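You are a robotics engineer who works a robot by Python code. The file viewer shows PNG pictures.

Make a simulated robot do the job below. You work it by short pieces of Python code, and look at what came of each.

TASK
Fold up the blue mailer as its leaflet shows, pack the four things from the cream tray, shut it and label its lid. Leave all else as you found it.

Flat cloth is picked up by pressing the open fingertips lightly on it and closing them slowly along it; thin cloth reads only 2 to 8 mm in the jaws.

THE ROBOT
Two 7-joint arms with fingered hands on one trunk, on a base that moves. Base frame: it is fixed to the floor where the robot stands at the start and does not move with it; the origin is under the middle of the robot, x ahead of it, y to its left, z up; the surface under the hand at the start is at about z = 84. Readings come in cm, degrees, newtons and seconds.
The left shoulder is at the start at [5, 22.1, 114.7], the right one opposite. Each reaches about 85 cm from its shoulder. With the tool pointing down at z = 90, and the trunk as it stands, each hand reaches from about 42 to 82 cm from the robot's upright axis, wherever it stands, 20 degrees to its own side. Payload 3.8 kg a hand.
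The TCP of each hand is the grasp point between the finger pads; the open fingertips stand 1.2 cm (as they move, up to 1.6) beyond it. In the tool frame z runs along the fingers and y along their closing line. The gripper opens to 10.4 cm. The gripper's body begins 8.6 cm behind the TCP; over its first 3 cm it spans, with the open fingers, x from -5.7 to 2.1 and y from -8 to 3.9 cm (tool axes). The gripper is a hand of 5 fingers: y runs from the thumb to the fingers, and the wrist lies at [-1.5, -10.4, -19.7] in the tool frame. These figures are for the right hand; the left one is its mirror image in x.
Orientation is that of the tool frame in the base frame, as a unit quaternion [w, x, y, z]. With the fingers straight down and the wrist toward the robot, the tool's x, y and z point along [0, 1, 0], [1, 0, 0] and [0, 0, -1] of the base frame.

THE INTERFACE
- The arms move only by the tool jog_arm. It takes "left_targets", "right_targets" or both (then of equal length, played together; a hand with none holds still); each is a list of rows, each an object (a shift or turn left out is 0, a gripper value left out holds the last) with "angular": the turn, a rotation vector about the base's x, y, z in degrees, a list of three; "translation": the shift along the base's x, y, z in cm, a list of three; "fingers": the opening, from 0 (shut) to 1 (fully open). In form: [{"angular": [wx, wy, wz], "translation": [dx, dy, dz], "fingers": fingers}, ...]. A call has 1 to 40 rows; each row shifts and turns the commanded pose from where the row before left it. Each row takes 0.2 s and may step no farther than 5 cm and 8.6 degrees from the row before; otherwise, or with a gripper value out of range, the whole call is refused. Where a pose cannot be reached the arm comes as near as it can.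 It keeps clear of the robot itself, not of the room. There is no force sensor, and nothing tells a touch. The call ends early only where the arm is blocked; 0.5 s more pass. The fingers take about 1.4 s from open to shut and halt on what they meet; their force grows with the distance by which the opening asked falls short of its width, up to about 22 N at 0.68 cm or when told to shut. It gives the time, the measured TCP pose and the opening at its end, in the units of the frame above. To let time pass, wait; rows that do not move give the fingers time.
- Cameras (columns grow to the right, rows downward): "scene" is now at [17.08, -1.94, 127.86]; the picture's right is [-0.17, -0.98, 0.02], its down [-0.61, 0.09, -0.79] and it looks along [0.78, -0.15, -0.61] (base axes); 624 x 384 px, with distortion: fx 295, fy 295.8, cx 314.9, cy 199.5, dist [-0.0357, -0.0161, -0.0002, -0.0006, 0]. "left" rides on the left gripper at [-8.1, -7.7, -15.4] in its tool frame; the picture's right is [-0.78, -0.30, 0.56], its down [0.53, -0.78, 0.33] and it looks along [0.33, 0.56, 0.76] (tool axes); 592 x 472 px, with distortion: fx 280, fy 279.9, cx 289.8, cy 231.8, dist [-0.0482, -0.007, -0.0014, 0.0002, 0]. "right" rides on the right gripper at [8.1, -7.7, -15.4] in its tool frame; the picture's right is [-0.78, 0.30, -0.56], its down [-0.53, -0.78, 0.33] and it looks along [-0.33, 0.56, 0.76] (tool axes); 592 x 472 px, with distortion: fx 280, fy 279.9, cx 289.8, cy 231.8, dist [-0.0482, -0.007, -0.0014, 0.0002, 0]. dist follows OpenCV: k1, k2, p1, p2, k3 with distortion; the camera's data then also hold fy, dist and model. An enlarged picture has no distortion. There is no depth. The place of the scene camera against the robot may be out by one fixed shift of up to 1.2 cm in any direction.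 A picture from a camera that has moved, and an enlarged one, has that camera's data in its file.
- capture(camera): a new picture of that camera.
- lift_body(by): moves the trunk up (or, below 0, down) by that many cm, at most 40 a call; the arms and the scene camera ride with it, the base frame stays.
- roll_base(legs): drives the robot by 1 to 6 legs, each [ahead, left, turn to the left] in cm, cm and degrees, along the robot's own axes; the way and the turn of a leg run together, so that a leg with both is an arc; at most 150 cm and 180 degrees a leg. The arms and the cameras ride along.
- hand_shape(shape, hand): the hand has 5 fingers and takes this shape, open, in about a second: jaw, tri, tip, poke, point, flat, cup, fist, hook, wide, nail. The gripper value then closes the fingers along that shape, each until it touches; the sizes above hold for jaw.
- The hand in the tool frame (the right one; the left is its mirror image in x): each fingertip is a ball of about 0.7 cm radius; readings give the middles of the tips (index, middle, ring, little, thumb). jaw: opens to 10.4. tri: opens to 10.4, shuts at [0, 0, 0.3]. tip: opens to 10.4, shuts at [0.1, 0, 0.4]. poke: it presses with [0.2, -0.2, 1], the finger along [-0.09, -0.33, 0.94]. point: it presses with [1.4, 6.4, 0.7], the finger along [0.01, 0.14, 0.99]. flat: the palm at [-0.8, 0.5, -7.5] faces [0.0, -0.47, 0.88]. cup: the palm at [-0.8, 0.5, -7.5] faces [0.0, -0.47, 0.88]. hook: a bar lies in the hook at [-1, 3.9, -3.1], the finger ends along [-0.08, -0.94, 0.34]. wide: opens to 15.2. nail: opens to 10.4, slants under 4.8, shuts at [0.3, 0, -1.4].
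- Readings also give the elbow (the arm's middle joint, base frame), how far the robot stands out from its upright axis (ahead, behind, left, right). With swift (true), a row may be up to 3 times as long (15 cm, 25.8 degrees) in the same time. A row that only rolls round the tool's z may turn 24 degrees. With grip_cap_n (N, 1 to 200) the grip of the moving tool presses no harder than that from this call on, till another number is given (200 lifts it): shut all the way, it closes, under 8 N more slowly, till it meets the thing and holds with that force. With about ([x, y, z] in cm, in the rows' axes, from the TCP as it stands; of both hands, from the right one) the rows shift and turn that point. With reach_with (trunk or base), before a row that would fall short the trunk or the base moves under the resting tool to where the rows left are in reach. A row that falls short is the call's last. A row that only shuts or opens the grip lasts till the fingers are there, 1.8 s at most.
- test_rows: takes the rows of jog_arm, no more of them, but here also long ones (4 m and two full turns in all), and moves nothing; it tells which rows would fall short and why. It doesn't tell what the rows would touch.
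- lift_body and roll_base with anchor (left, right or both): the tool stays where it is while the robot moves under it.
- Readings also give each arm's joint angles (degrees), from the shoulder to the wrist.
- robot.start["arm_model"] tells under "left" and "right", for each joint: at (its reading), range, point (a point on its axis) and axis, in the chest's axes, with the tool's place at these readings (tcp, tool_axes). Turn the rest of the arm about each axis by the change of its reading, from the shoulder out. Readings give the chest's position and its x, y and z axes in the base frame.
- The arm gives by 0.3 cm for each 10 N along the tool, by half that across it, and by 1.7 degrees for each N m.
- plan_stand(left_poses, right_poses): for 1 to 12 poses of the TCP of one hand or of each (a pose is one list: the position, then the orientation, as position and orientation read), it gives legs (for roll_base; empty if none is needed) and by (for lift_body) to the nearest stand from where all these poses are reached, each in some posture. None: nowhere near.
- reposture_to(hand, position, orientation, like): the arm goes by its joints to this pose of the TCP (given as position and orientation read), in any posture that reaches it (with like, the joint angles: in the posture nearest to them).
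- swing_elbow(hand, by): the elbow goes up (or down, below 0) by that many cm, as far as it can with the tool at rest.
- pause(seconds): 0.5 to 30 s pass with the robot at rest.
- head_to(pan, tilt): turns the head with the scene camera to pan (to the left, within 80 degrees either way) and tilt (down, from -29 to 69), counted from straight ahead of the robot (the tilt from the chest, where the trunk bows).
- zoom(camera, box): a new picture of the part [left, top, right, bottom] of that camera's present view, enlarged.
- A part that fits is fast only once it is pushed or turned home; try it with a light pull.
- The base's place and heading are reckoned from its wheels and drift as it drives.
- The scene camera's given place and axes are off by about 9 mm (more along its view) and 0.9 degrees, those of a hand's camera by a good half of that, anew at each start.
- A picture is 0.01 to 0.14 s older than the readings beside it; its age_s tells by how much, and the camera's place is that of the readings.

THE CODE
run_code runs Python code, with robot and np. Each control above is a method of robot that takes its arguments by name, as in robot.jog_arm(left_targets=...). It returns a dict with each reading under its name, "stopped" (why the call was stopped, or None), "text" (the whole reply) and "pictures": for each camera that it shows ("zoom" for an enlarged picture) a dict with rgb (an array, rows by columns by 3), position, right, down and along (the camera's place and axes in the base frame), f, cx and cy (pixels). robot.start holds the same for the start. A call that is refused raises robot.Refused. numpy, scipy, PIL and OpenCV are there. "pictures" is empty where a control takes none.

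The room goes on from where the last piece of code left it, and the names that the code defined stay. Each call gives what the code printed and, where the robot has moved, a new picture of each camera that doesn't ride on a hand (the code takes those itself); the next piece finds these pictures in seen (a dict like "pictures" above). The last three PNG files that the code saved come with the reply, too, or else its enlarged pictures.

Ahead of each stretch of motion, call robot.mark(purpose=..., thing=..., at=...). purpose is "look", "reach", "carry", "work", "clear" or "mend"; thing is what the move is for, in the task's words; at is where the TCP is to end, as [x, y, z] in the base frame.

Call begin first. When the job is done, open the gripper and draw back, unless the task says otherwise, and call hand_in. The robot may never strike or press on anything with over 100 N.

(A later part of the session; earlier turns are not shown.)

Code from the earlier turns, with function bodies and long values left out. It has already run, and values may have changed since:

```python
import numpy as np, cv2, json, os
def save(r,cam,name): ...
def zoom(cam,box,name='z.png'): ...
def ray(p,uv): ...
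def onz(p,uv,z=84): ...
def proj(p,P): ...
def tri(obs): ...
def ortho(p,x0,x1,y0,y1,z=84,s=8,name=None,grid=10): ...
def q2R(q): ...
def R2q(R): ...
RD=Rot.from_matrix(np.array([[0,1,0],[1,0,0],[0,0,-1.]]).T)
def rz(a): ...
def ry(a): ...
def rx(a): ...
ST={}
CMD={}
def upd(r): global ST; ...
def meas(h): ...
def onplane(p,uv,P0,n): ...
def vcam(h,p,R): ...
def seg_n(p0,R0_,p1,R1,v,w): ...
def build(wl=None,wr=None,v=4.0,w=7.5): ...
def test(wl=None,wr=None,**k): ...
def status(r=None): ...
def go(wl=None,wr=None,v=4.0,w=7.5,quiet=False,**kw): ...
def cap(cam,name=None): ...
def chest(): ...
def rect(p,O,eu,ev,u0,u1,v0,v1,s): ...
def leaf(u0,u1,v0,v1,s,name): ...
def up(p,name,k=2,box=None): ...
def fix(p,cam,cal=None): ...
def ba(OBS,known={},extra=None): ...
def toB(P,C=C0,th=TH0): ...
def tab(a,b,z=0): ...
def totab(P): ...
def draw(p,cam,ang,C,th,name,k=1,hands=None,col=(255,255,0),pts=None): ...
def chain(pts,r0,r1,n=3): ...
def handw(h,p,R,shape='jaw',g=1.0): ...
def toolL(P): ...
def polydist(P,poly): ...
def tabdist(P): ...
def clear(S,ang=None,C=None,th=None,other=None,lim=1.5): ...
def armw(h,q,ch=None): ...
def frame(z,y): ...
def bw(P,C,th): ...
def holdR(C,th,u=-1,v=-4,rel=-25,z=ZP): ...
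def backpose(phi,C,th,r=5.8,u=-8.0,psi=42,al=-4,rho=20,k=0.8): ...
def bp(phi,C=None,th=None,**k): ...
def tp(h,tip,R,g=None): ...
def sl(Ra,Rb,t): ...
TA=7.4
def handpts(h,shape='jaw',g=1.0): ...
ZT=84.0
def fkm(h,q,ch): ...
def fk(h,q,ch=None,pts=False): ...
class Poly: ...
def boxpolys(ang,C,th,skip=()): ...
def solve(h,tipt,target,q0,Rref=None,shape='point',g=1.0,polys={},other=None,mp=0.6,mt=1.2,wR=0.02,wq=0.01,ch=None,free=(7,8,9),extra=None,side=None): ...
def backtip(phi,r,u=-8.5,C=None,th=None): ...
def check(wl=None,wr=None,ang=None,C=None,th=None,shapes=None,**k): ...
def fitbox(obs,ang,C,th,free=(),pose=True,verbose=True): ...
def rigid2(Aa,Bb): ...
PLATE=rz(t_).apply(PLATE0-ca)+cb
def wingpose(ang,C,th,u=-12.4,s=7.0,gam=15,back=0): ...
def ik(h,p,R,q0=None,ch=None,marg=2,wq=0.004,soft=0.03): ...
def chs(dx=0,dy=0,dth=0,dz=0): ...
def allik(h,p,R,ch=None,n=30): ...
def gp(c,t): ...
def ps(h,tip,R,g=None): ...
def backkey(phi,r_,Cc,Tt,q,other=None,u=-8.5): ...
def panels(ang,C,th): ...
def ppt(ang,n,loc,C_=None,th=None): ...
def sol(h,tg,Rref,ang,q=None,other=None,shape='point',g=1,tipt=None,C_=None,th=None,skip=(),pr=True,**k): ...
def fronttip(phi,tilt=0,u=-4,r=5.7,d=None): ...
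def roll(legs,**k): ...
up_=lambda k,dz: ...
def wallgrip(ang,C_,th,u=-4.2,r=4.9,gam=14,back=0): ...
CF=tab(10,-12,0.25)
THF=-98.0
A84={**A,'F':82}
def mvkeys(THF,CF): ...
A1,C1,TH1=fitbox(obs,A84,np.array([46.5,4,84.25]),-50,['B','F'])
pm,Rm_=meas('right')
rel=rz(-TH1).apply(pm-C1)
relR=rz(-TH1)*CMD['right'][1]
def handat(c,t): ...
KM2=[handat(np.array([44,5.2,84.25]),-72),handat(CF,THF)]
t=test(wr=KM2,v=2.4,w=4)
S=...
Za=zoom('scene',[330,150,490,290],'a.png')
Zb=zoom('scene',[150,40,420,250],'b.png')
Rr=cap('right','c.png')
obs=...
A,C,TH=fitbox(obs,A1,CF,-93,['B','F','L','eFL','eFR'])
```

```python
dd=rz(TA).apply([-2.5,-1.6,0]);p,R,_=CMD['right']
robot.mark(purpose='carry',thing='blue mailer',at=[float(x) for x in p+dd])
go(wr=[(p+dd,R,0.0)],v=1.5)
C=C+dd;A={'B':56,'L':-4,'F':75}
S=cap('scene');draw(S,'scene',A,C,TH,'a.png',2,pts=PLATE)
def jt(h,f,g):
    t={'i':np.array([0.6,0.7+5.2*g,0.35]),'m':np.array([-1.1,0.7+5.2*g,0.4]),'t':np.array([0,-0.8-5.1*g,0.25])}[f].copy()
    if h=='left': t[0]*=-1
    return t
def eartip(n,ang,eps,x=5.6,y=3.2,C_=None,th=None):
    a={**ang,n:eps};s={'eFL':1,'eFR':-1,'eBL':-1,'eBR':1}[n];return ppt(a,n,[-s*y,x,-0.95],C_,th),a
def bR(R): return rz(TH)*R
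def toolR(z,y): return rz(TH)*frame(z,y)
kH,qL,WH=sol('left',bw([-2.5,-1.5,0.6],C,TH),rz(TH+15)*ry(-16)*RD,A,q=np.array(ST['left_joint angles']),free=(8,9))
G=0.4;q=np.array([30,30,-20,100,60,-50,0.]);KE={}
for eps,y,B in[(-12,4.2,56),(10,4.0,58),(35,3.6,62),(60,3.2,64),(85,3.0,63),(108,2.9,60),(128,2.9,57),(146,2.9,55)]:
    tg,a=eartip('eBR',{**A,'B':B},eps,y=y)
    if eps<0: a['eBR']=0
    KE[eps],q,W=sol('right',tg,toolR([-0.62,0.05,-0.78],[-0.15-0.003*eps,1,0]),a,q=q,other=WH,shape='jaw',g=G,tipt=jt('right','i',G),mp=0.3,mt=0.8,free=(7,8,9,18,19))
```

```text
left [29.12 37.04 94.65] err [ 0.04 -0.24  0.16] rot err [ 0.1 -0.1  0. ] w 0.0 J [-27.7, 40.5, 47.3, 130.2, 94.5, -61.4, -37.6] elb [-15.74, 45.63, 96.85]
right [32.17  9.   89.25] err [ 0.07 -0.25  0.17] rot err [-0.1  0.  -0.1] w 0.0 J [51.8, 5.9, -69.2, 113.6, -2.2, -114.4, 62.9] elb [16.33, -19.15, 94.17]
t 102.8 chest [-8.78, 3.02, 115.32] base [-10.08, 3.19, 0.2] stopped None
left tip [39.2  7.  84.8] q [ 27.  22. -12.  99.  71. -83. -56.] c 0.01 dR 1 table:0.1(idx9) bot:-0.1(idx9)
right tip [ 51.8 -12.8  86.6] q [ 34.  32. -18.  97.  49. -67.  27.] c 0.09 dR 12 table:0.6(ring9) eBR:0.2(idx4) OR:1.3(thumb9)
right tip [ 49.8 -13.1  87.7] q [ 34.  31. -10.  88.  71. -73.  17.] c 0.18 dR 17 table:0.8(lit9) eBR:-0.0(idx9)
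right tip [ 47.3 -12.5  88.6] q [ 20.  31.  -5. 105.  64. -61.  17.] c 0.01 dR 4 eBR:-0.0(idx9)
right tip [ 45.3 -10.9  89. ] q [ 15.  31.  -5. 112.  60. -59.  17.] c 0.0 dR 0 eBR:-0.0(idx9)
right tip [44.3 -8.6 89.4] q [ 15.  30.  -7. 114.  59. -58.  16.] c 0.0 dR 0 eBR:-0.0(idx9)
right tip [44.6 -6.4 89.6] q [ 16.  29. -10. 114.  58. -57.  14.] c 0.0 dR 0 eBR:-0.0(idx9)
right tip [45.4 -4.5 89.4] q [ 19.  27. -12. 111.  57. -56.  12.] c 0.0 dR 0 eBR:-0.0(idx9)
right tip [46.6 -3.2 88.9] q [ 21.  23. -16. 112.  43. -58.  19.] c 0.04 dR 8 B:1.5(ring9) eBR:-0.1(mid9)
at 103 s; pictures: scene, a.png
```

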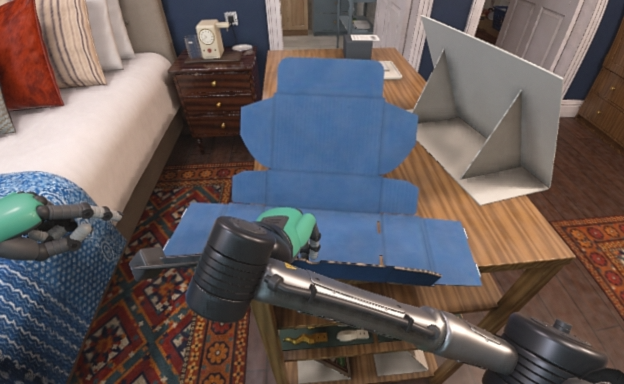

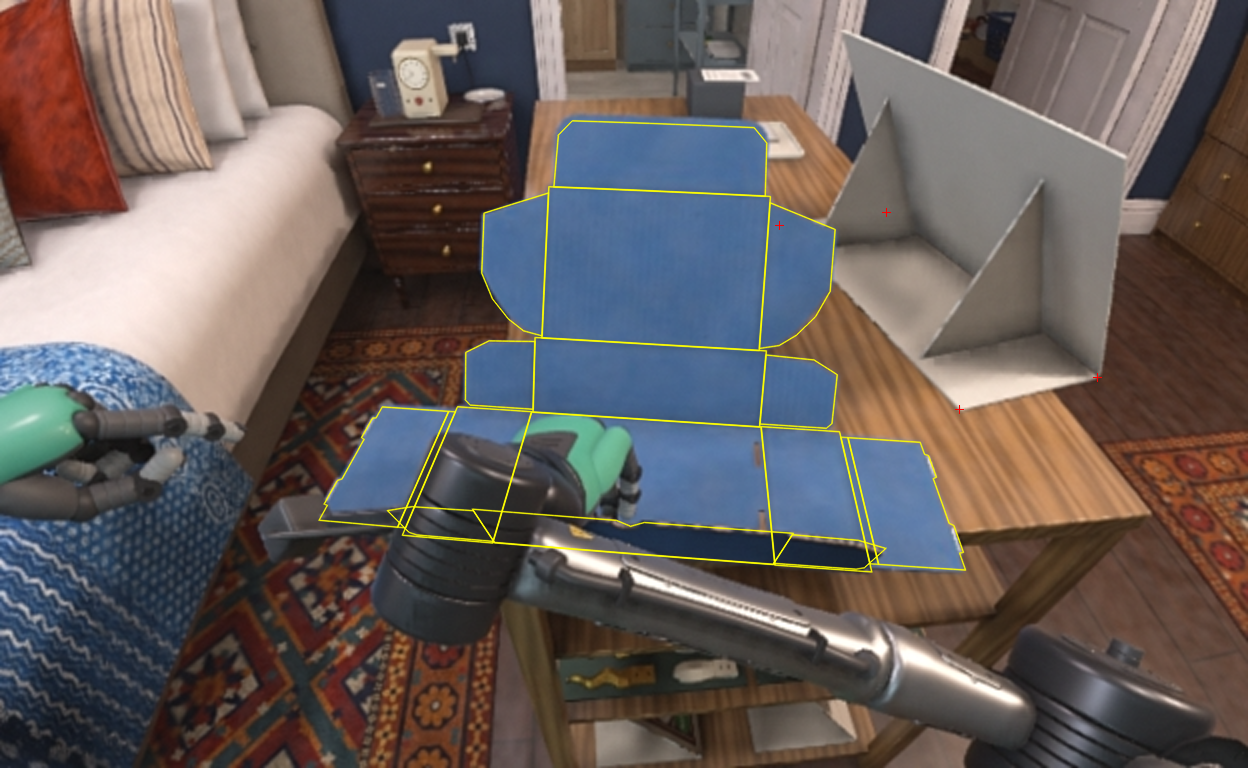

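```python
RE=toolR([-0.64,0.05,-0.77],[-0.2,1,0]);KE={}
q=np.array([30,30,-20,100,60,-50,0.])
for eps,y,B in[(-10,4.6,56),(12,4.3,58),(35,3.8,62),(60,3.3,64),(85,3.0,63),(108,2.9,60),(128,2.9,57),(146,2.9,55)]:
    tg,a=eartip('eBR',{**A,'B':B},eps,y=y)
    if eps<0: a['eBR']=0
    KE[eps],q,W=sol('right',tg,toolR([-0.60+0.0*eps,0.05,-0.80],[-0.12-0.0022*eps,1,0]),a,q=q,other=WH,shape='jaw',g=G,tipt=jt('right','i',G),mp=0.2,mt=0.6,wR=0.06,free=(7,8,9,18,19))
udir=rz(TH).apply([1,0,0]);vdir=rz(TH).apply([0,1,0])
k0=KE[-10];kpre=(k0[0]+udir*4.2+[0,0,2.0],k0[1],G)
p,R,_=CMD['right'];pl_,Rl_,_=CMD['left']
WR=[(p,R,G,1),(p+[0.3,-0.5,6],R,G),(bw([9,-4,13],C,TH),sl(R,k0[1],0.45),G),(bw([19,3,11],C,TH),sl(R,k0[1],0.85),G),kpre]
WL=[None,None,ps('left',(35,27,98),sl(Rl_,kH[1],0.3)),ps('left',bw([-7,-1.5,9],C,TH),sl(Rl_,kH[1],0.85)),(kH[0]+[0,0,1.5],kH[1],None)]
check(WL,WR,A,C,TH,lim=1.2);t=test(WL+[None],WR+[k0]);
if 'every row' in t['text']:
    robot.mark(purpose='reach',thing='right ears of the mailer',at=[float(x) for x in kpre[0]])
    go(WL,WR,v=3.5)
    S=cap('scene');draw(S,'scene',A,C,TH,'a.png',2);Rr=cap('right');draw(Rr,'right',A,C,TH,'b.png',1.5);Lc=cap('left');draw(Lc,'left',A,C,TH,'c.png',1.5)
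```

```text
right tip [ 51.9 -12.9  87. ] q [ 28.  31. -13.  98.  54. -59.  25.] c 0.0 dR 1 table:0.6(ring9) eBR:0.1(idx5) OR:1.3(thumb9)
right tip [ 49.8 -13.1  88. ] q [ 28.  33. -10.  98.  63. -64.  22.] c 0.24 dR 7 table:1.4(ring9) eBR:-0.2(idx6)
right tip [ 47.4 -12.5  88.7] q [ 20.  34.  -8. 108.  59. -60.  24.] c 0.01 dR 2 eBR:-0.0(idx9)
right tip [ 45.3 -10.9  89.1] q [ 16.  34.  -8. 114.  56. -59.  24.] c 0.0 dR 0 eBR:-0.0(idx9)
right tip [44.3 -8.6 89.4] q [ 16.  33. -10. 116.  54. -58.  24.] c 0.0 dR 0 eBR:-0.0(idx9)
right tip [44.6 -6.4 89.6] q [ 18.  31. -12. 116.  53. -57.  24.] c 0.0 dR 0 eBR:-0.0(idx9)
right tip [45.4 -4.5 89.4] q [ 20.  29. -15. 113.  52. -57.  22.] c 0.0 dR 0 eBR:-0.0(idx9)
right tip [46.6 -3.2 88.9] q [ 23.  27. -18. 111.  48. -56.  23.] c 0.01 dR 2 B:1.4(ring9) eBR:-0.1(mid9)
1 right [32.3  9.  92.1]  F:0.6(thumb9)
14 left [39.1 13.2 84.8] [ 35.  39. -29. 100.  86. -68. -50.] 
14 right [ 48.9 -17.7  88.7] [ 33.  -4.  22.  98.  31. -88.  -4.] 
17 rows: every row is in reach
left fingertips at the last pose, as now bent (base frame): [[39.1, 6.9, 86.5], [39.7, 15.4, 90.3], [41.0, 16.2, 90.7], [42.2, 16.5, 91.1], [37.9, 10.5, 88.3]]
right fingertips at the last pose, as now bent (base frame): [[49.5, -12.9, 87.0], [49.5, -14.2, 86.0], [49.4, -15.8, 85.2], [49.5, -17.8, 85.3], [48.3, -13.5, 86.6]]
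left [39.3  13.2  84.98] err [0.18 0.04 0.15] rot err [ 0.  -0.4 -0.3] w 0.0 J [38.1, 42.8, -33.9, 100.1, 89.9, -64.8, -50.6] elb [8.56, 43.86, 96.59]
right [ 48.99 -17.76  88.87] err [ 0.05 -0.02  0.16] rot err [-0.1  0.1  0. ] w 4.09 J [55.8, 63.3, -56.5, 97.2, 82.0, -34.0, 34.8] elb [7.4, -44.22, 105.84]
t 107.7 chest [-8.84, 3.04, 115.36] base [-10.08, 3.19, 0.2] stopped None
at 108 s; pictures: scene, a.png, b.png, c.png
```

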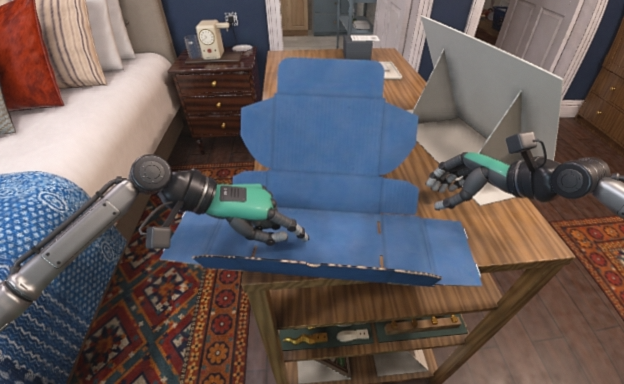

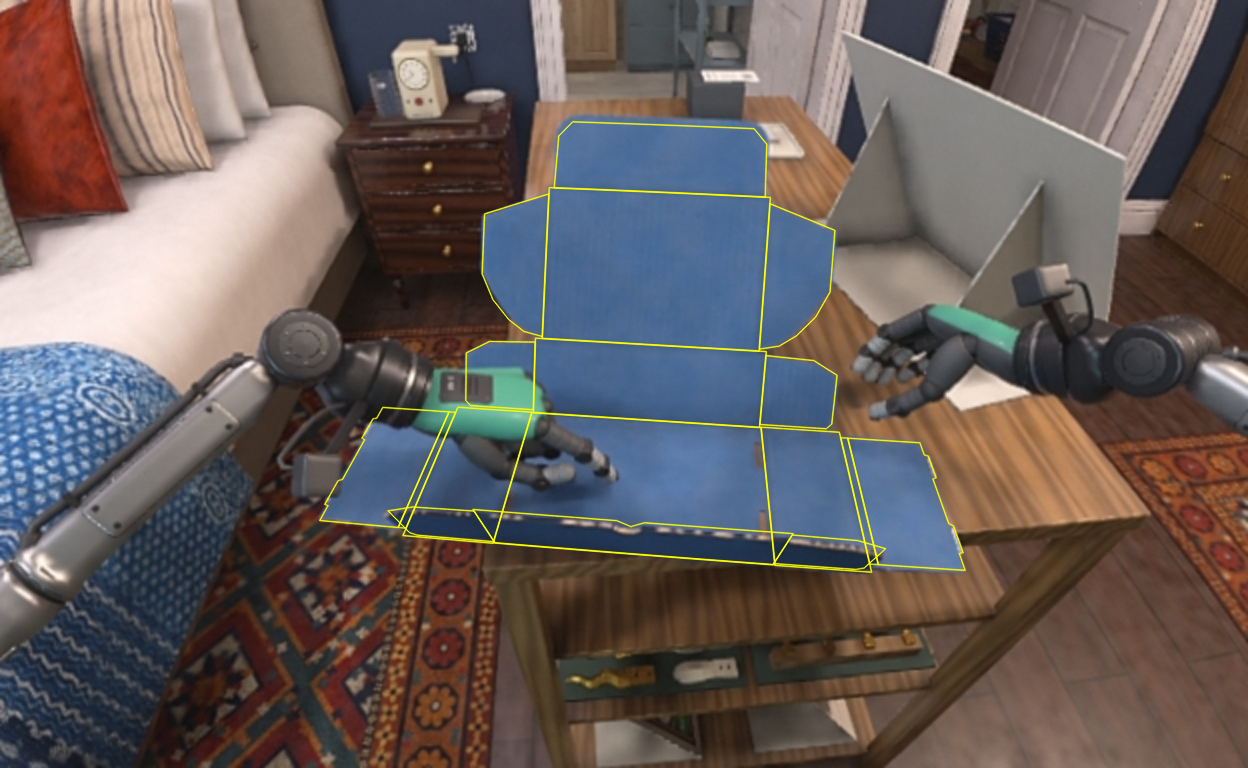

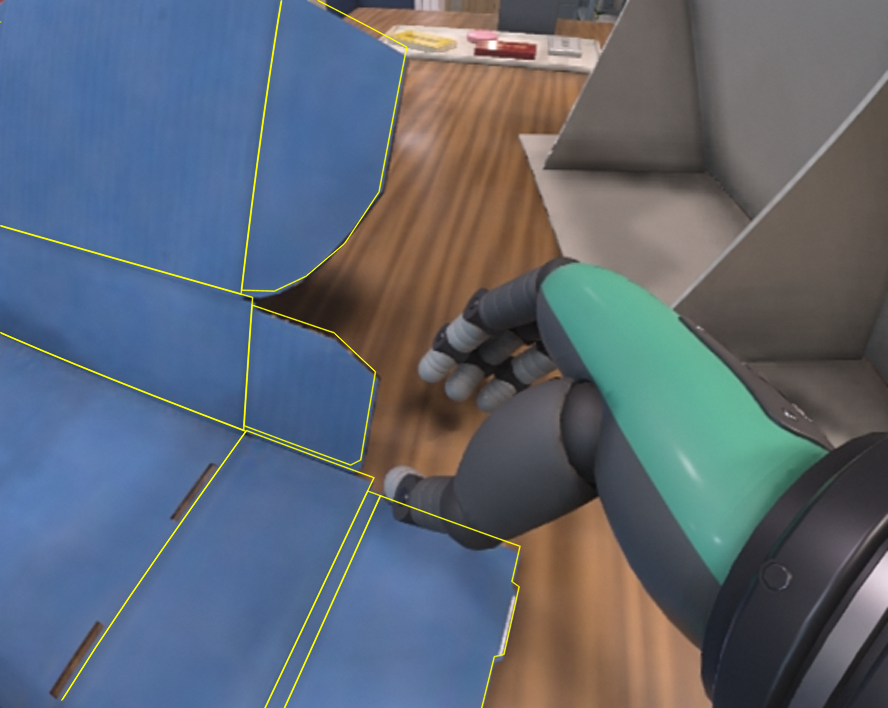

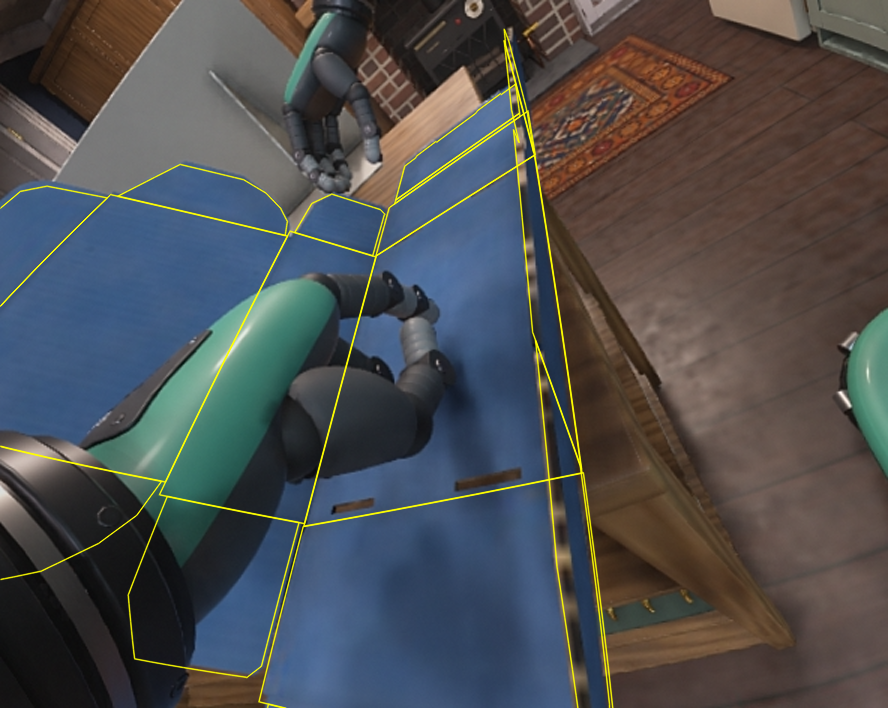

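```python
robot.mark(purpose='work',thing='back right ear of the mailer',at=[float(x) for x in KE[85][0]])
kHd=(kH[0]+[0,0,-0.65],kH[1],None)
go([(kH[0]+[0,0,0.2],kH[1],None),kHd],[(k0[0]+udir*2+[0,0,0.6],k0[1],G),k0],v=1.6,quiet=True)
go(wr=[KE[k] for k in(12,35,60,85)],v=1.3)
print(ST['right_fingertips'][0])
a={**A,'B':63,'eBR':85}
S=cap('scene');draw(S,'scene',a,C,TH,'a.png',2);Rr=cap('right');draw(Rr,'right',a,C,TH,'b.png',1.5);Lc=cap('left');draw(Lc,'left',a,C,TH,'c.png',1.5)
```

```text
left [39.26 13.1  82.98] err [ 0.14 -0.06  0.3 ] rot err [-0.7 -0.5 -0.3] w 0.0 J [36.4, 42.0, -34.1, 98.3, 90.0, -63.3, -53.5] elb [8.14, 43.09, 96.14]
right [41.79 -9.92 88.97] err [ 0.05 -0.26  0.13] rot err [ 0.1 -0.   0. ] w 4.17 J [48.4, 66.8, -56.3, 116.1, 61.4, -28.2, 50.8] elb [5.25, -44.94, 105.25]
t 111.1 chest [-8.83, 3.01, 115.36] base [-10.07, 3.19, 0.2] stopped None
[0.59, 2.68, 0.34]
at 111 s; pictures: scene, a.png, b.png, c.png
```

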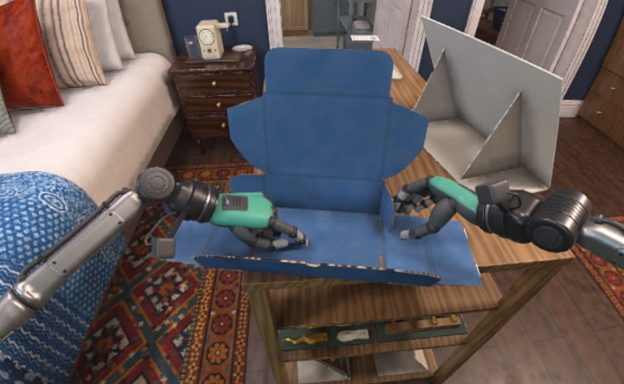

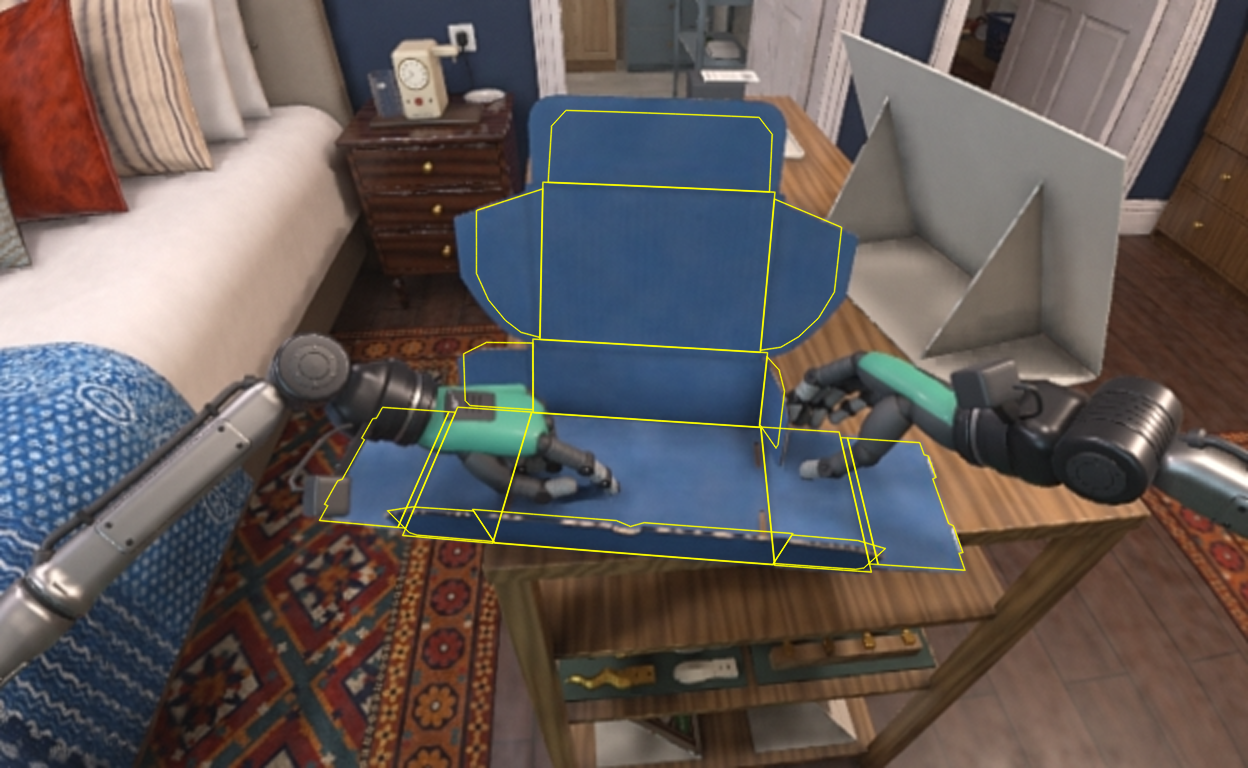

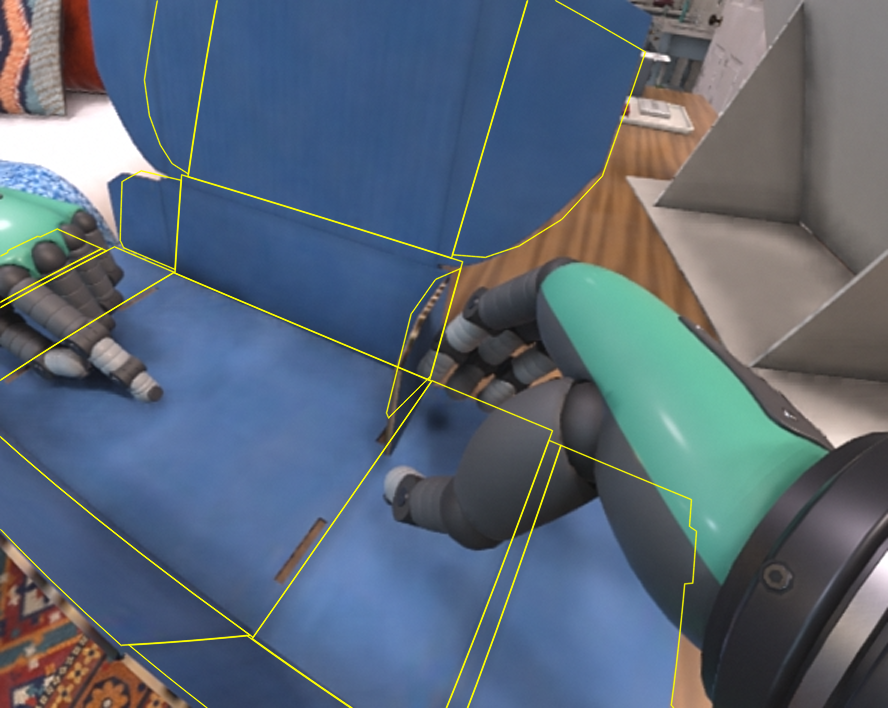

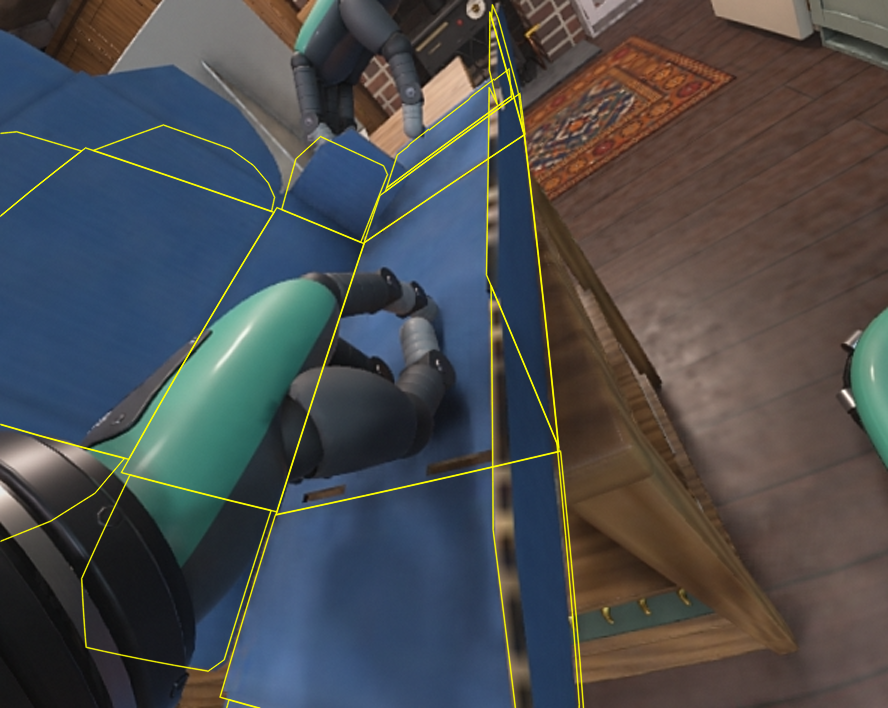

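```python
A2,_,_=fitbox([('scene',S,[('WL',5,(227.5,108)),('WR',5,(428.5,118))]),('left',Lc,[('eBR',3,(236,87)),('eBR',2,(261,112))]),('right',Rr,[('eBL',3,(72,122))])],{**A,'B':75,'eBR':82,'L':-2},C,TH,['B','eBR'],pose=False)
def inpanel(ang,n,P):
    R,t=panels(ang,C,TH)[1][n];return R.inv().apply(P-t)
def tipw(h,i=0): p,R=meas(h);return p+R.apply(ST[h+'_fingertips'][i])
print(inpanel(A2,'eBR',tipw('right')))
q=np.array(ST['right_joint angles']);KE2={}
for eps,x,y,B in[(102,5.0,3.7,77),(120,5.3,3.5,76),(134,5.5,3.4,75),(146,5.6,3.3,74)]:
    tg,a=eartip('eBR',{**A,'B':B},eps,x=x,y=y)
    KE2[eps],q,W=sol('right',tg,toolR([-0.60,0.05,-0.80],[-0.12-0.0022*eps,1,0]),a,q=q,other=WH,shape='jaw',g=G,tipt=jt('right','i',G),mp=0.2,mt=0.6,wR=0.06,free=(7,8,9,18,19))
robot.mark(purpose='work',thing='back right ear of the mailer',at=[float(x) for x in KE2[146][0]])
go(wr=list(KE2.values()),v=1.3)
print(ST['right_fingertips'][:2])
a={**A,'B':72,'eBR':140}
S=cap('scene');draw(S,'scene',a,C,TH,'a.png',2);Rr=cap('right');draw(Rr,'right',a,C,TH,'b.png',1.5);Lc=cap('left');draw(Lc,'left',a,C,TH,'c.png',1.5)
```

```text
C [40.61  4.46 84.25] th -92.3 {'B': np.float64(77.7), 'L': -2, 'F': 75, 'eBR': np.float64(72.7)} res [ 0.  -0.2  0.  -0.3 -0.1 -0.3  1.2  0.1 -0.5 -0.2]
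[-4.4   4.92 -0.27]
right tip [43.8 -7.1 89. ] q [ 47.  65. -56. 117.  57. -28.  53.] c 0.0 dR 0 eBR:-0.0(idx9)
right tip [43.9 -5.4 88.9] q [ 47.  62. -57. 116.  54. -29.  53.] c 0.0 dR 0 eBR:-0.0(idx9)
right tip [44.5 -4.1 88.7] q [ 48.  59. -58. 115.  54. -29.  51.] c 0.0 dR 0 eBR:-0.0(idx9)
right tip [45.3 -3.1 88.5] q [ 49.  57. -58. 112.  54. -29.  50.] c 0.0 dR 0 B:1.5(lit9) eBR:-0.0(idx9)
left [39.26 13.08 83.02] err [ 0.14 -0.08  0.34] rot err [-0.7 -0.5 -0.3] w 0.0 J [36.4, 41.9, -34.1, 98.2, 90.0, -63.2, -53.5] elb [8.14, 43.09, 96.14]
right [42.73 -4.5  87.92] err [-0.04 -0.14  0.14] rot err [-0.2  0.3  0.1] w 4.11 J [51.0, 57.4, -59.9, 112.3, 55.2, -28.8, 49.7] elb [7.99, -42.38, 102.9]
t 113.0 chest [-8.95, 2.99, 115.43] base [-10.08, 3.19, 0.2] stopped None
[[0.54, 2.85, 0.39], [-1.11, 2.61, 0.42]]
at 113 s; pictures: scene, a.png, b.png, c.png
```

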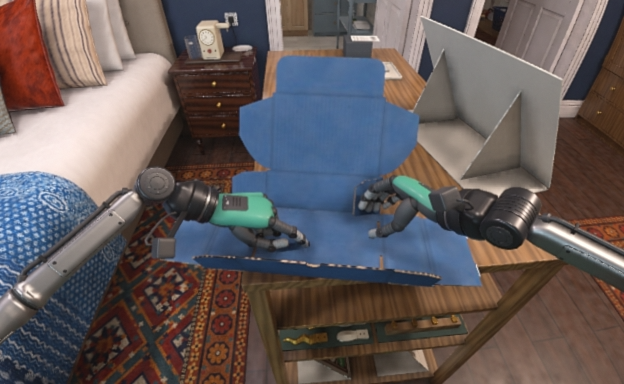

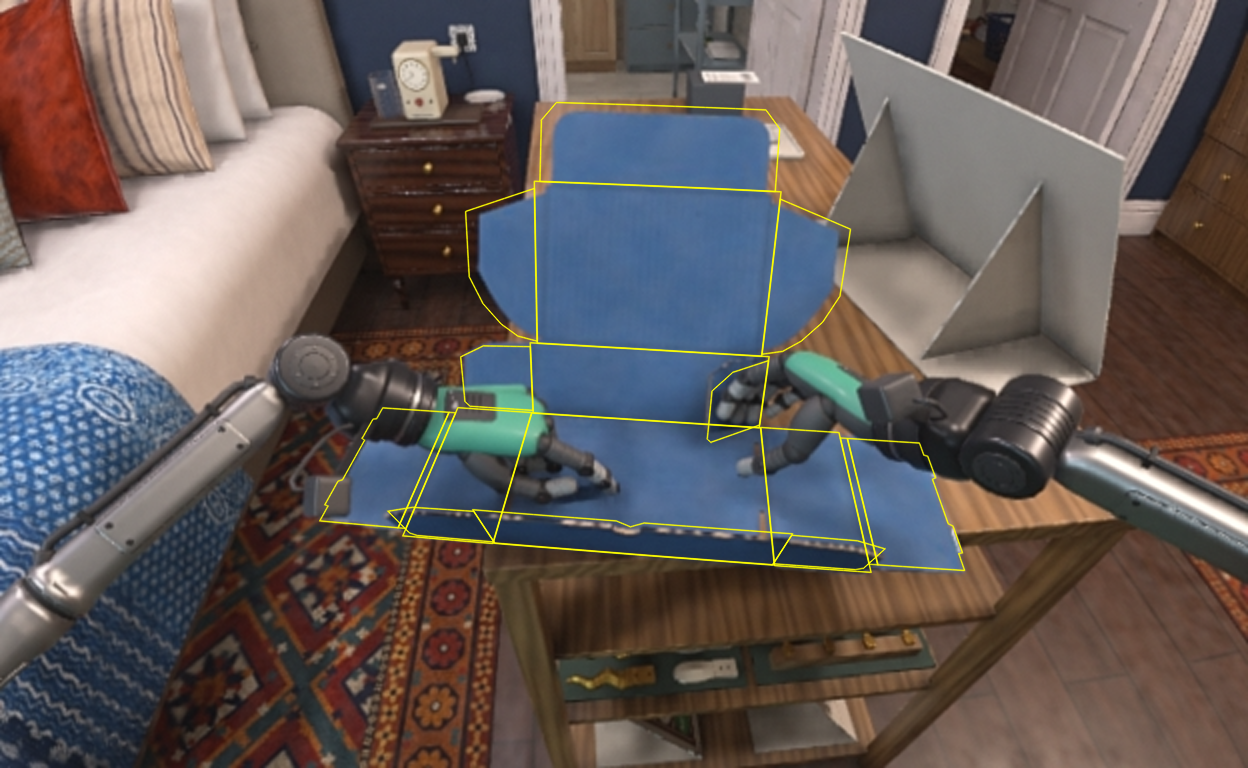

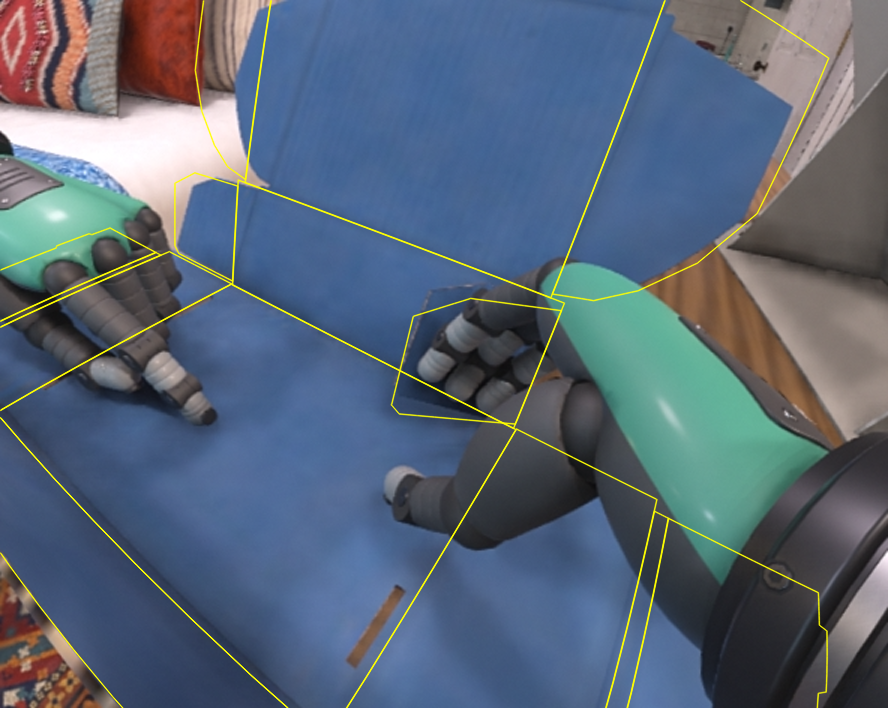

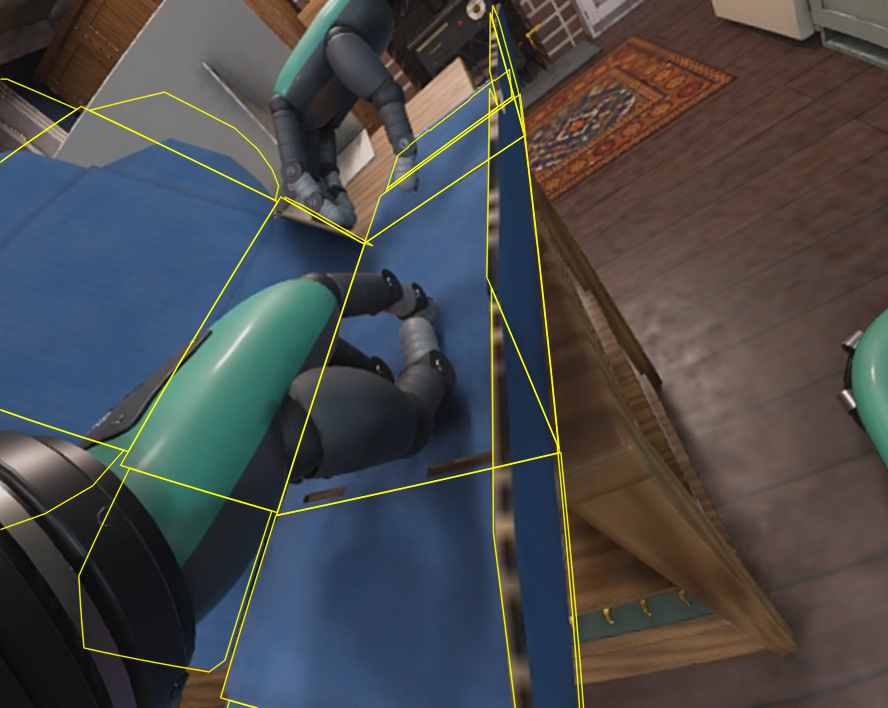

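```python
import inspect
status()
print(C,TH,A)
ps_=cap('scene','s.png'); pr_=cap('right','r.png'); pl_=cap('left','l.png')
```

```text
left [39.26 13.08 83.02] err [ 0.14 -0.08  0.34] rot err [-0.7 -0.5 -0.3] w 0.0 J [36.4, 41.9, -34.1, 98.2, 90.0, -63.2, -53.5] elb [8.14, 43.09, 96.14]
right [42.73 -4.5  87.92] err [-0.04 -0.14  0.14] rot err [-0.2  0.3  0.1] w 4.11 J [51.0, 57.4, -59.9, 112.3, 55.2, -28.8, 49.7] elb [7.99, -42.38, 102.9]
t 113.0 chest [-8.95, 2.99, 115.43] base [-10.08, 3.19, 0.2] stopped None
[40.61  4.46 84.25] -92.31359983605056 {'B': 56, 'L': -4, 'F': 75}
at 113 s; pictures: s.png, r.png, l.png
```

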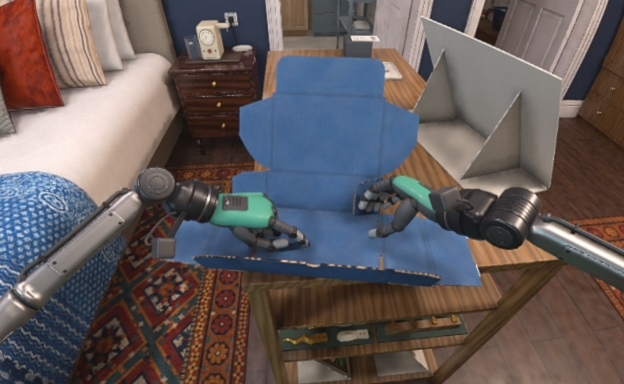

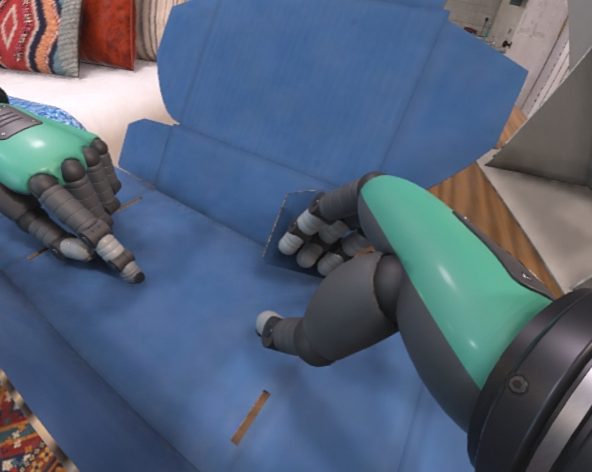

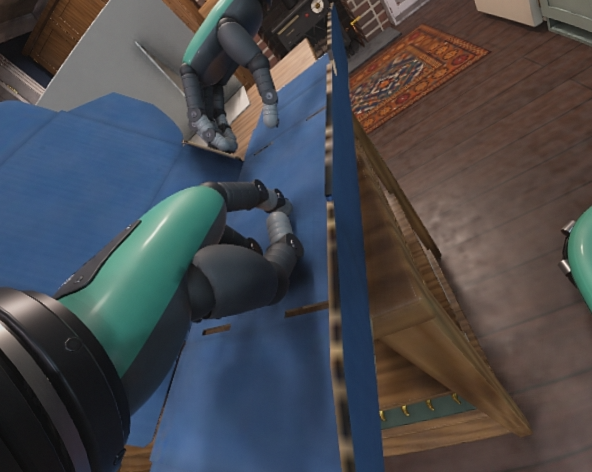

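```python
for K in (KE,KE2):
    for k,v in K.items():
        key=v[0] if isinstance(v[0],tuple) else v
        print(k, key[0].round(1), toB(key[0],C,TH).round(1), (rz(-TH)*key[1]).as_matrix()[:,2].round(2),(rz(-TH)*key[1]).as_matrix()[:,1].round(2), key[2])
print(robot.start['arm_model']['right']['range'])
```

```text
-10 [ 49.1 -13.5  86.7] [[17.6  9.2  2.5]] [-0.6   0.04 -0.8 ] [-0.04  1.    0.08] 0.4
12 [ 47.1 -14.   87.9] [[18.2  7.2  3.6]] [-0.64 -0.06 -0.77] [-0.11  0.99  0.02] 0.4
35 [ 44.7 -13.3  88.3] [[17.6  4.8  4.1]] [-0.61  0.03 -0.79] [-0.1   0.99  0.12] 0.4
60 [ 42.7 -11.8  88.6] [[16.2  2.7  4.4]] [-0.6   0.05 -0.8 ] [-0.13  0.98  0.16] 0.4
85 [41.7 -9.7 88.8] [[14.1  1.7  4.6]] [-0.6   0.05 -0.8 ] [-0.16  0.97  0.18] 0.4
108 [42.  -7.5 88.9] [[11.9  1.9  4.7]] [-0.6   0.05 -0.8 ] [-0.19  0.96  0.21] 0.4
128 [42.9 -5.7 88.7] [[10.1  2.7  4.5]] [-0.6   0.05 -0.8 ] [-0.22  0.95  0.22] 0.4
146 [44.  -4.4 88.2] [[8.7 3.8 3.9]] [-0.58  0.06 -0.81] [-0.22  0.95  0.23] 0.4
102 [41.2 -8.2 88.4] [[12.6  1.1  4.1]] [-0.6   0.05 -0.8 ] [-0.19  0.96  0.2 ] 0.4
120 [41.4 -6.5 88.2] [[10.9  1.2  4. ]] [-0.6   0.05 -0.8 ] [-0.21  0.95  0.22] 0.4
134 [42.  -5.3 88. ] [[9.7 1.8 3.8]] [-0.6   0.05 -0.8 ] [-0.23  0.95  0.23] 0.4
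146 [42.8 -4.4 87.8] [[8.7 2.5 3.5]] [-0.6   0.05 -0.8 ] [-0.24  0.94  0.24] 0.4
[[-66.0, 170.0], [-23.0, 147.0], [-147.0, 147.0], [2.0, 144.0], [-164.0, 164.0], [-115.0, 115.0], [-172.0, 172.0]]
at 113 s; pictures: none, as the robot has not moved
```

```python
A.update({'B':60,'L':-3,'F':75,'eBR':72})
LH=np.vstack([handw('left',CMD['left'][0],CMD['left'][1],'point'),armw('left',np.array(ST['left_joint angles']))])
G2=0.3
KF={};q=np.array(ST['right_joint angles'])
for eps,Fw,y in[(-14,75,3.4),(10,78,3.4),(35,80,3.3),(60,78,3.2),(85,75,3.0),(108,72,2.8),(128,68,2.6),(146,66,2.4)]:
    tg,a=eartip('eFR',{**A,'F':Fw},eps,x=5.6,y=y)
    if eps<0: a['eFR']=0
    Rref=toolR([-0.5,0.1 if eps<60 else -0.1,-0.85],[0.0 if eps<60 else 0.15,1,0])
    key,q,W=sol('right',tg,Rref,a,q,LH,'jaw',G2,jt('right','t',G2),free=(47,48,49),mp=0.3,mt=0.7)
    KF[eps]=key
    print('    ',toB(key[0],C,TH).round(1),(rz(-TH)*key[1]).as_matrix()[:,2].round(2),(rz(-TH)*key[1]).as_matrix()[:,1].round(2))
```

```text
right tip [ 29.1 -11.8  86.9] q [ 42.  84. -60. 137.  37. -34.  86.] c 0.03 dR 5 eFR:1.2(thumb5) OR:0.8(ring9) SR:0.9(ring9) IR:1.1(ring9)
     [[16.8 -8.6  3. ]] [-0.54  0.02 -0.84] [-0.01  1.    0.03]
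right tip [ 31.5 -12.4  87.6] q [ 44.  81. -58. 135.  36. -37.  86.] c 0.0 dR 2 eFR:-0.0(thumb9)
     [[17.4 -6.2  3.7]] [-0.52  0.07 -0.85] [0.03 1.   0.07]
right tip [ 34.  -11.9  87.9] q [ 46.  76. -58. 132.  36. -41.  85.] c 0.0 dR 0 eFR:-0.0(thumb9)
     [[16.9 -3.7  4.1]] [-0.5   0.1  -0.86] [0.05 0.99 0.09]
right tip [ 35.8 -10.5  88.3] q [ 54.  66. -58. 122.  58. -54.  73.] c 0.0 dR 0 eFR:-0.0(thumb9) eBR:1.3(idx7) OR:1.5(ring9)
     [[15.4 -1.9  3.9]] [-0.5  -0.1  -0.86] [ 0.06  0.99 -0.15]
right tip [36.8 -8.3 88.6] q [ 54.  62. -59. 124.  47. -55.  79.] c 0.02 dR 6 eFR:-0.0(thumb9) eBR:0.2(idx6)
     [[13.2 -0.9  4.4]] [-0.49 -0.01 -0.87] [ 0.07  1.   -0.05]
right tip [36.9 -6.1 88.6] q [ 55.  57. -60. 124.  42. -62.  84.] c 0.02 dR 7 eFR:-0.0(thumb9) eBR:0.3(mid4)
     [[11.1 -1.   4.5]] [-0.47  0.01 -0.88] [ 0.12  0.99 -0.06]
right tip [36.1 -4.2 88.5] q [ 56.  54. -60. 121.  49. -62.  80.] c 0.0 dR 0 eFR:-0.0(thumb9) eBR:0.3(ring3)
     [[ 9.1 -1.8  4.1]] [-0.5  -0.1  -0.86] [ 0.06  0.99 -0.15]
right tip [35.1 -2.7 88. ] q [ 56.  53. -61. 122.  46. -63.  83.] c 0.0 dR 0 table:1.5(ring9) bot:1.2(ring9) eFR:-0.0(thumb9) eBR:1.4(lit3)
     [[ 7.7 -2.9  3.6]] [-0.5  -0.1  -0.86] [ 0.06  0.99 -0.15]
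at 113 s; pictures: none, as the robot has not moved
```

```python
G2=0.25
KF={};q=np.array(ST['right_joint angles'])
for eps,Fw,y in[(-14,75,3.4),(10,78,3.4),(35,80,3.3),(60,78,3.2),(85,75,3.0),(108,72,2.8),(128,68,2.6),(146,66,2.4)]:
    tg,a=eartip('eFR',{**A,'F':Fw},eps,x=5.6,y=y)
    if eps<0: a['eFR']=0
    Rref=toolR([-0.55,0.05+0.12*min(1,max(0,eps)/60),-0.82],[0.0,1,0])
    key,q,W=sol('right',tg,Rref,a,q,LH,'jaw',G2,jt('right','t',G2),free=(47,48,49),mp=0.3,mt=0.7)
    KF[eps]=key
    print('    ',toB(key[0],C,TH).round(1),(rz(-TH)*key[1]).as_matrix()[:,2].round(2),(rz(-TH)*key[1]).as_matrix()[:,1].round(2))
R0=KF[-14][1]
wr=[KE2[134],KE2[120],KE2[102],KE[85],KE[60],(bw([19.5,0.5,4.4],C,TH),sl(KE[60][1],R0,0.4),0.35),(bw([21.2,-4.5,4.0],C,TH),R0,0.3),(bw([21.0,-8.2,3.6],C,TH),R0,G2)]
check(None,wr,{**A,'eBR':72},C,TH,lim=1.0)
test(None,wr+[KF[e] for e in KF])
```

```text
right tip [ 29.1 -11.8  86.9] q [ 43.  85. -61. 136.  41. -30.  84.] c 0.01 dR 4 eFR:0.8(mid9) OR:0.6(ring9) SR:0.7(ring9) IR:0.8(lit9)
     [[16.8 -8.8  2.9]] [-0.58 -0.   -0.81] [-0.02  1.    0.01]
right tip [ 31.5 -12.4  87.6] q [ 44.  83. -59. 135.  38. -33.  87.] c 0.0 dR 1 eFR:-0.0(thumb9) OR:1.5(ring9) SR:1.5(ring9)
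     [[17.4 -6.4  3.6]] [-0.56  0.06 -0.82] [0.03 1.   0.05]
right tip [ 34.  -11.9  87.9] q [ 44.  78. -58. 132.  33. -36.  90.] c 0.0 dR 0 eFR:-0.0(thumb9)
     [[16.9 -3.9  4.1]] [-0.55  0.12 -0.82] [0.07 0.99 0.1 ]
right tip [ 35.8 -10.5  88.3] q [ 44.  73. -58. 131.  27. -40.  92.] c 0.0 dR 0 eFR:-0.0(thumb9)
     [[15.5 -2.2  4.5]] [-0.55  0.17 -0.82] [0.09 0.99 0.14]
right tip [36.8 -8.3 88.6] q [ 46.  68. -58. 129.  27. -44.  91.] c 0.0 dR 0 eFR:-0.0(thumb9) eBR:0.8(mid9)
     [[13.3 -1.3  4.8]] [-0.55  0.17 -0.82] [0.09 0.99 0.14]
right tip [36.9 -6.1 88.6] q [ 47.  63. -59. 129.  25. -48.  92.] c 0.0 dR 0 eFR:-0.0(thumb9) eBR:0.6(ring7)
     [[11.  -1.3  4.9]] [-0.55  0.17 -0.82] [0.09 0.99 0.14]
right tip [36.1 -4.2 88.5] q [ 48.  61. -60. 129.  27. -48.  91.] c 0.01 dR 3 eFR:-0.0(thumb9) eBR:1.4(ring5)
     [[ 9.1 -2.1  4.7]] [-0.57  0.13 -0.81] [0.06 0.99 0.11]
right tip [35.1 -2.7 88. ] q [ 49.  59. -61. 128.  33. -49.  88.] c 0.04 dR 7 eFR:-0.0(thumb9)
     [[ 7.6 -3.1  4.1]] [-0.59  0.05 -0.81] [0.02 1.   0.04]
0 right [42.  -5.3 88. ]  eBR:-1.1(ring3)
1 right [41.4 -6.5 88.2]  eBR:-0.9(ring7)
2 right [41.2 -8.2 88.4]  eBR:-0.9(mid7)
3 right [41.7 -9.7 88.8]  eBR:-0.9(idx7)
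8 right [ 31.6 -16.2  87.8] [ 44.  92. -61. 134.  55. -22.  73.] 
18 rows: every row is in reach
right fingertips at the last pose, as now bent (base frame): [[40.0, -2.6, 88.6], [39.9, -3.9, 87.6], [40.0, -5.5, 87.0], [40.0, -7.5, 87.1], [34.3, -2.8, 88.1]]
at 113 s; pictures: scene
```

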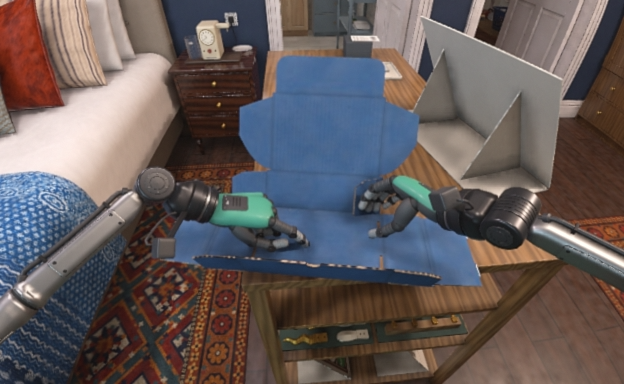

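```python
robot.mark(purpose='reach',thing='front right ear of the blue mailer',at=[float(x) for x in wr[-1][0]])
go(None,wr)
ps_=cap('scene','s.png'); pr_=cap('right'); pl_=cap('left')
draw(pr_,'right',A,C,TH,'r.png',k=1.5,pts=[tipw('right',4)]);draw(pl_,'left',A,C,TH,'l.png',k=1.5)
z=zoom('scene',[280,130,520,300]);draw(z,'scene',A,C,TH,'s.png')
```

```text
left [39.27 13.05 82.99] err [ 0.15 -0.11  0.31] rot err [-0.6 -0.3 -0.2] w 9.6 J [36.4, 41.9, -34.1, 98.2, 90.0, -63.2, -53.5] elb [8.14, 43.09, 96.14]
right [ 31.63 -16.49  87.82] err [ 0.06 -0.3  -0.03] rot err [ 0.2  0.1 -0. ] w 2.53 J [40.6, 92.7, -57.9, 133.9, 55.7, -21.8, 72.0] elb [-3.09, -48.36, 114.65]
t 115.5 chest [-8.91, 2.97, 115.42] base [-10.07, 3.19, 0.2] stopped None
at 116 s; pictures: scene, l.png, z.png, s.png
```

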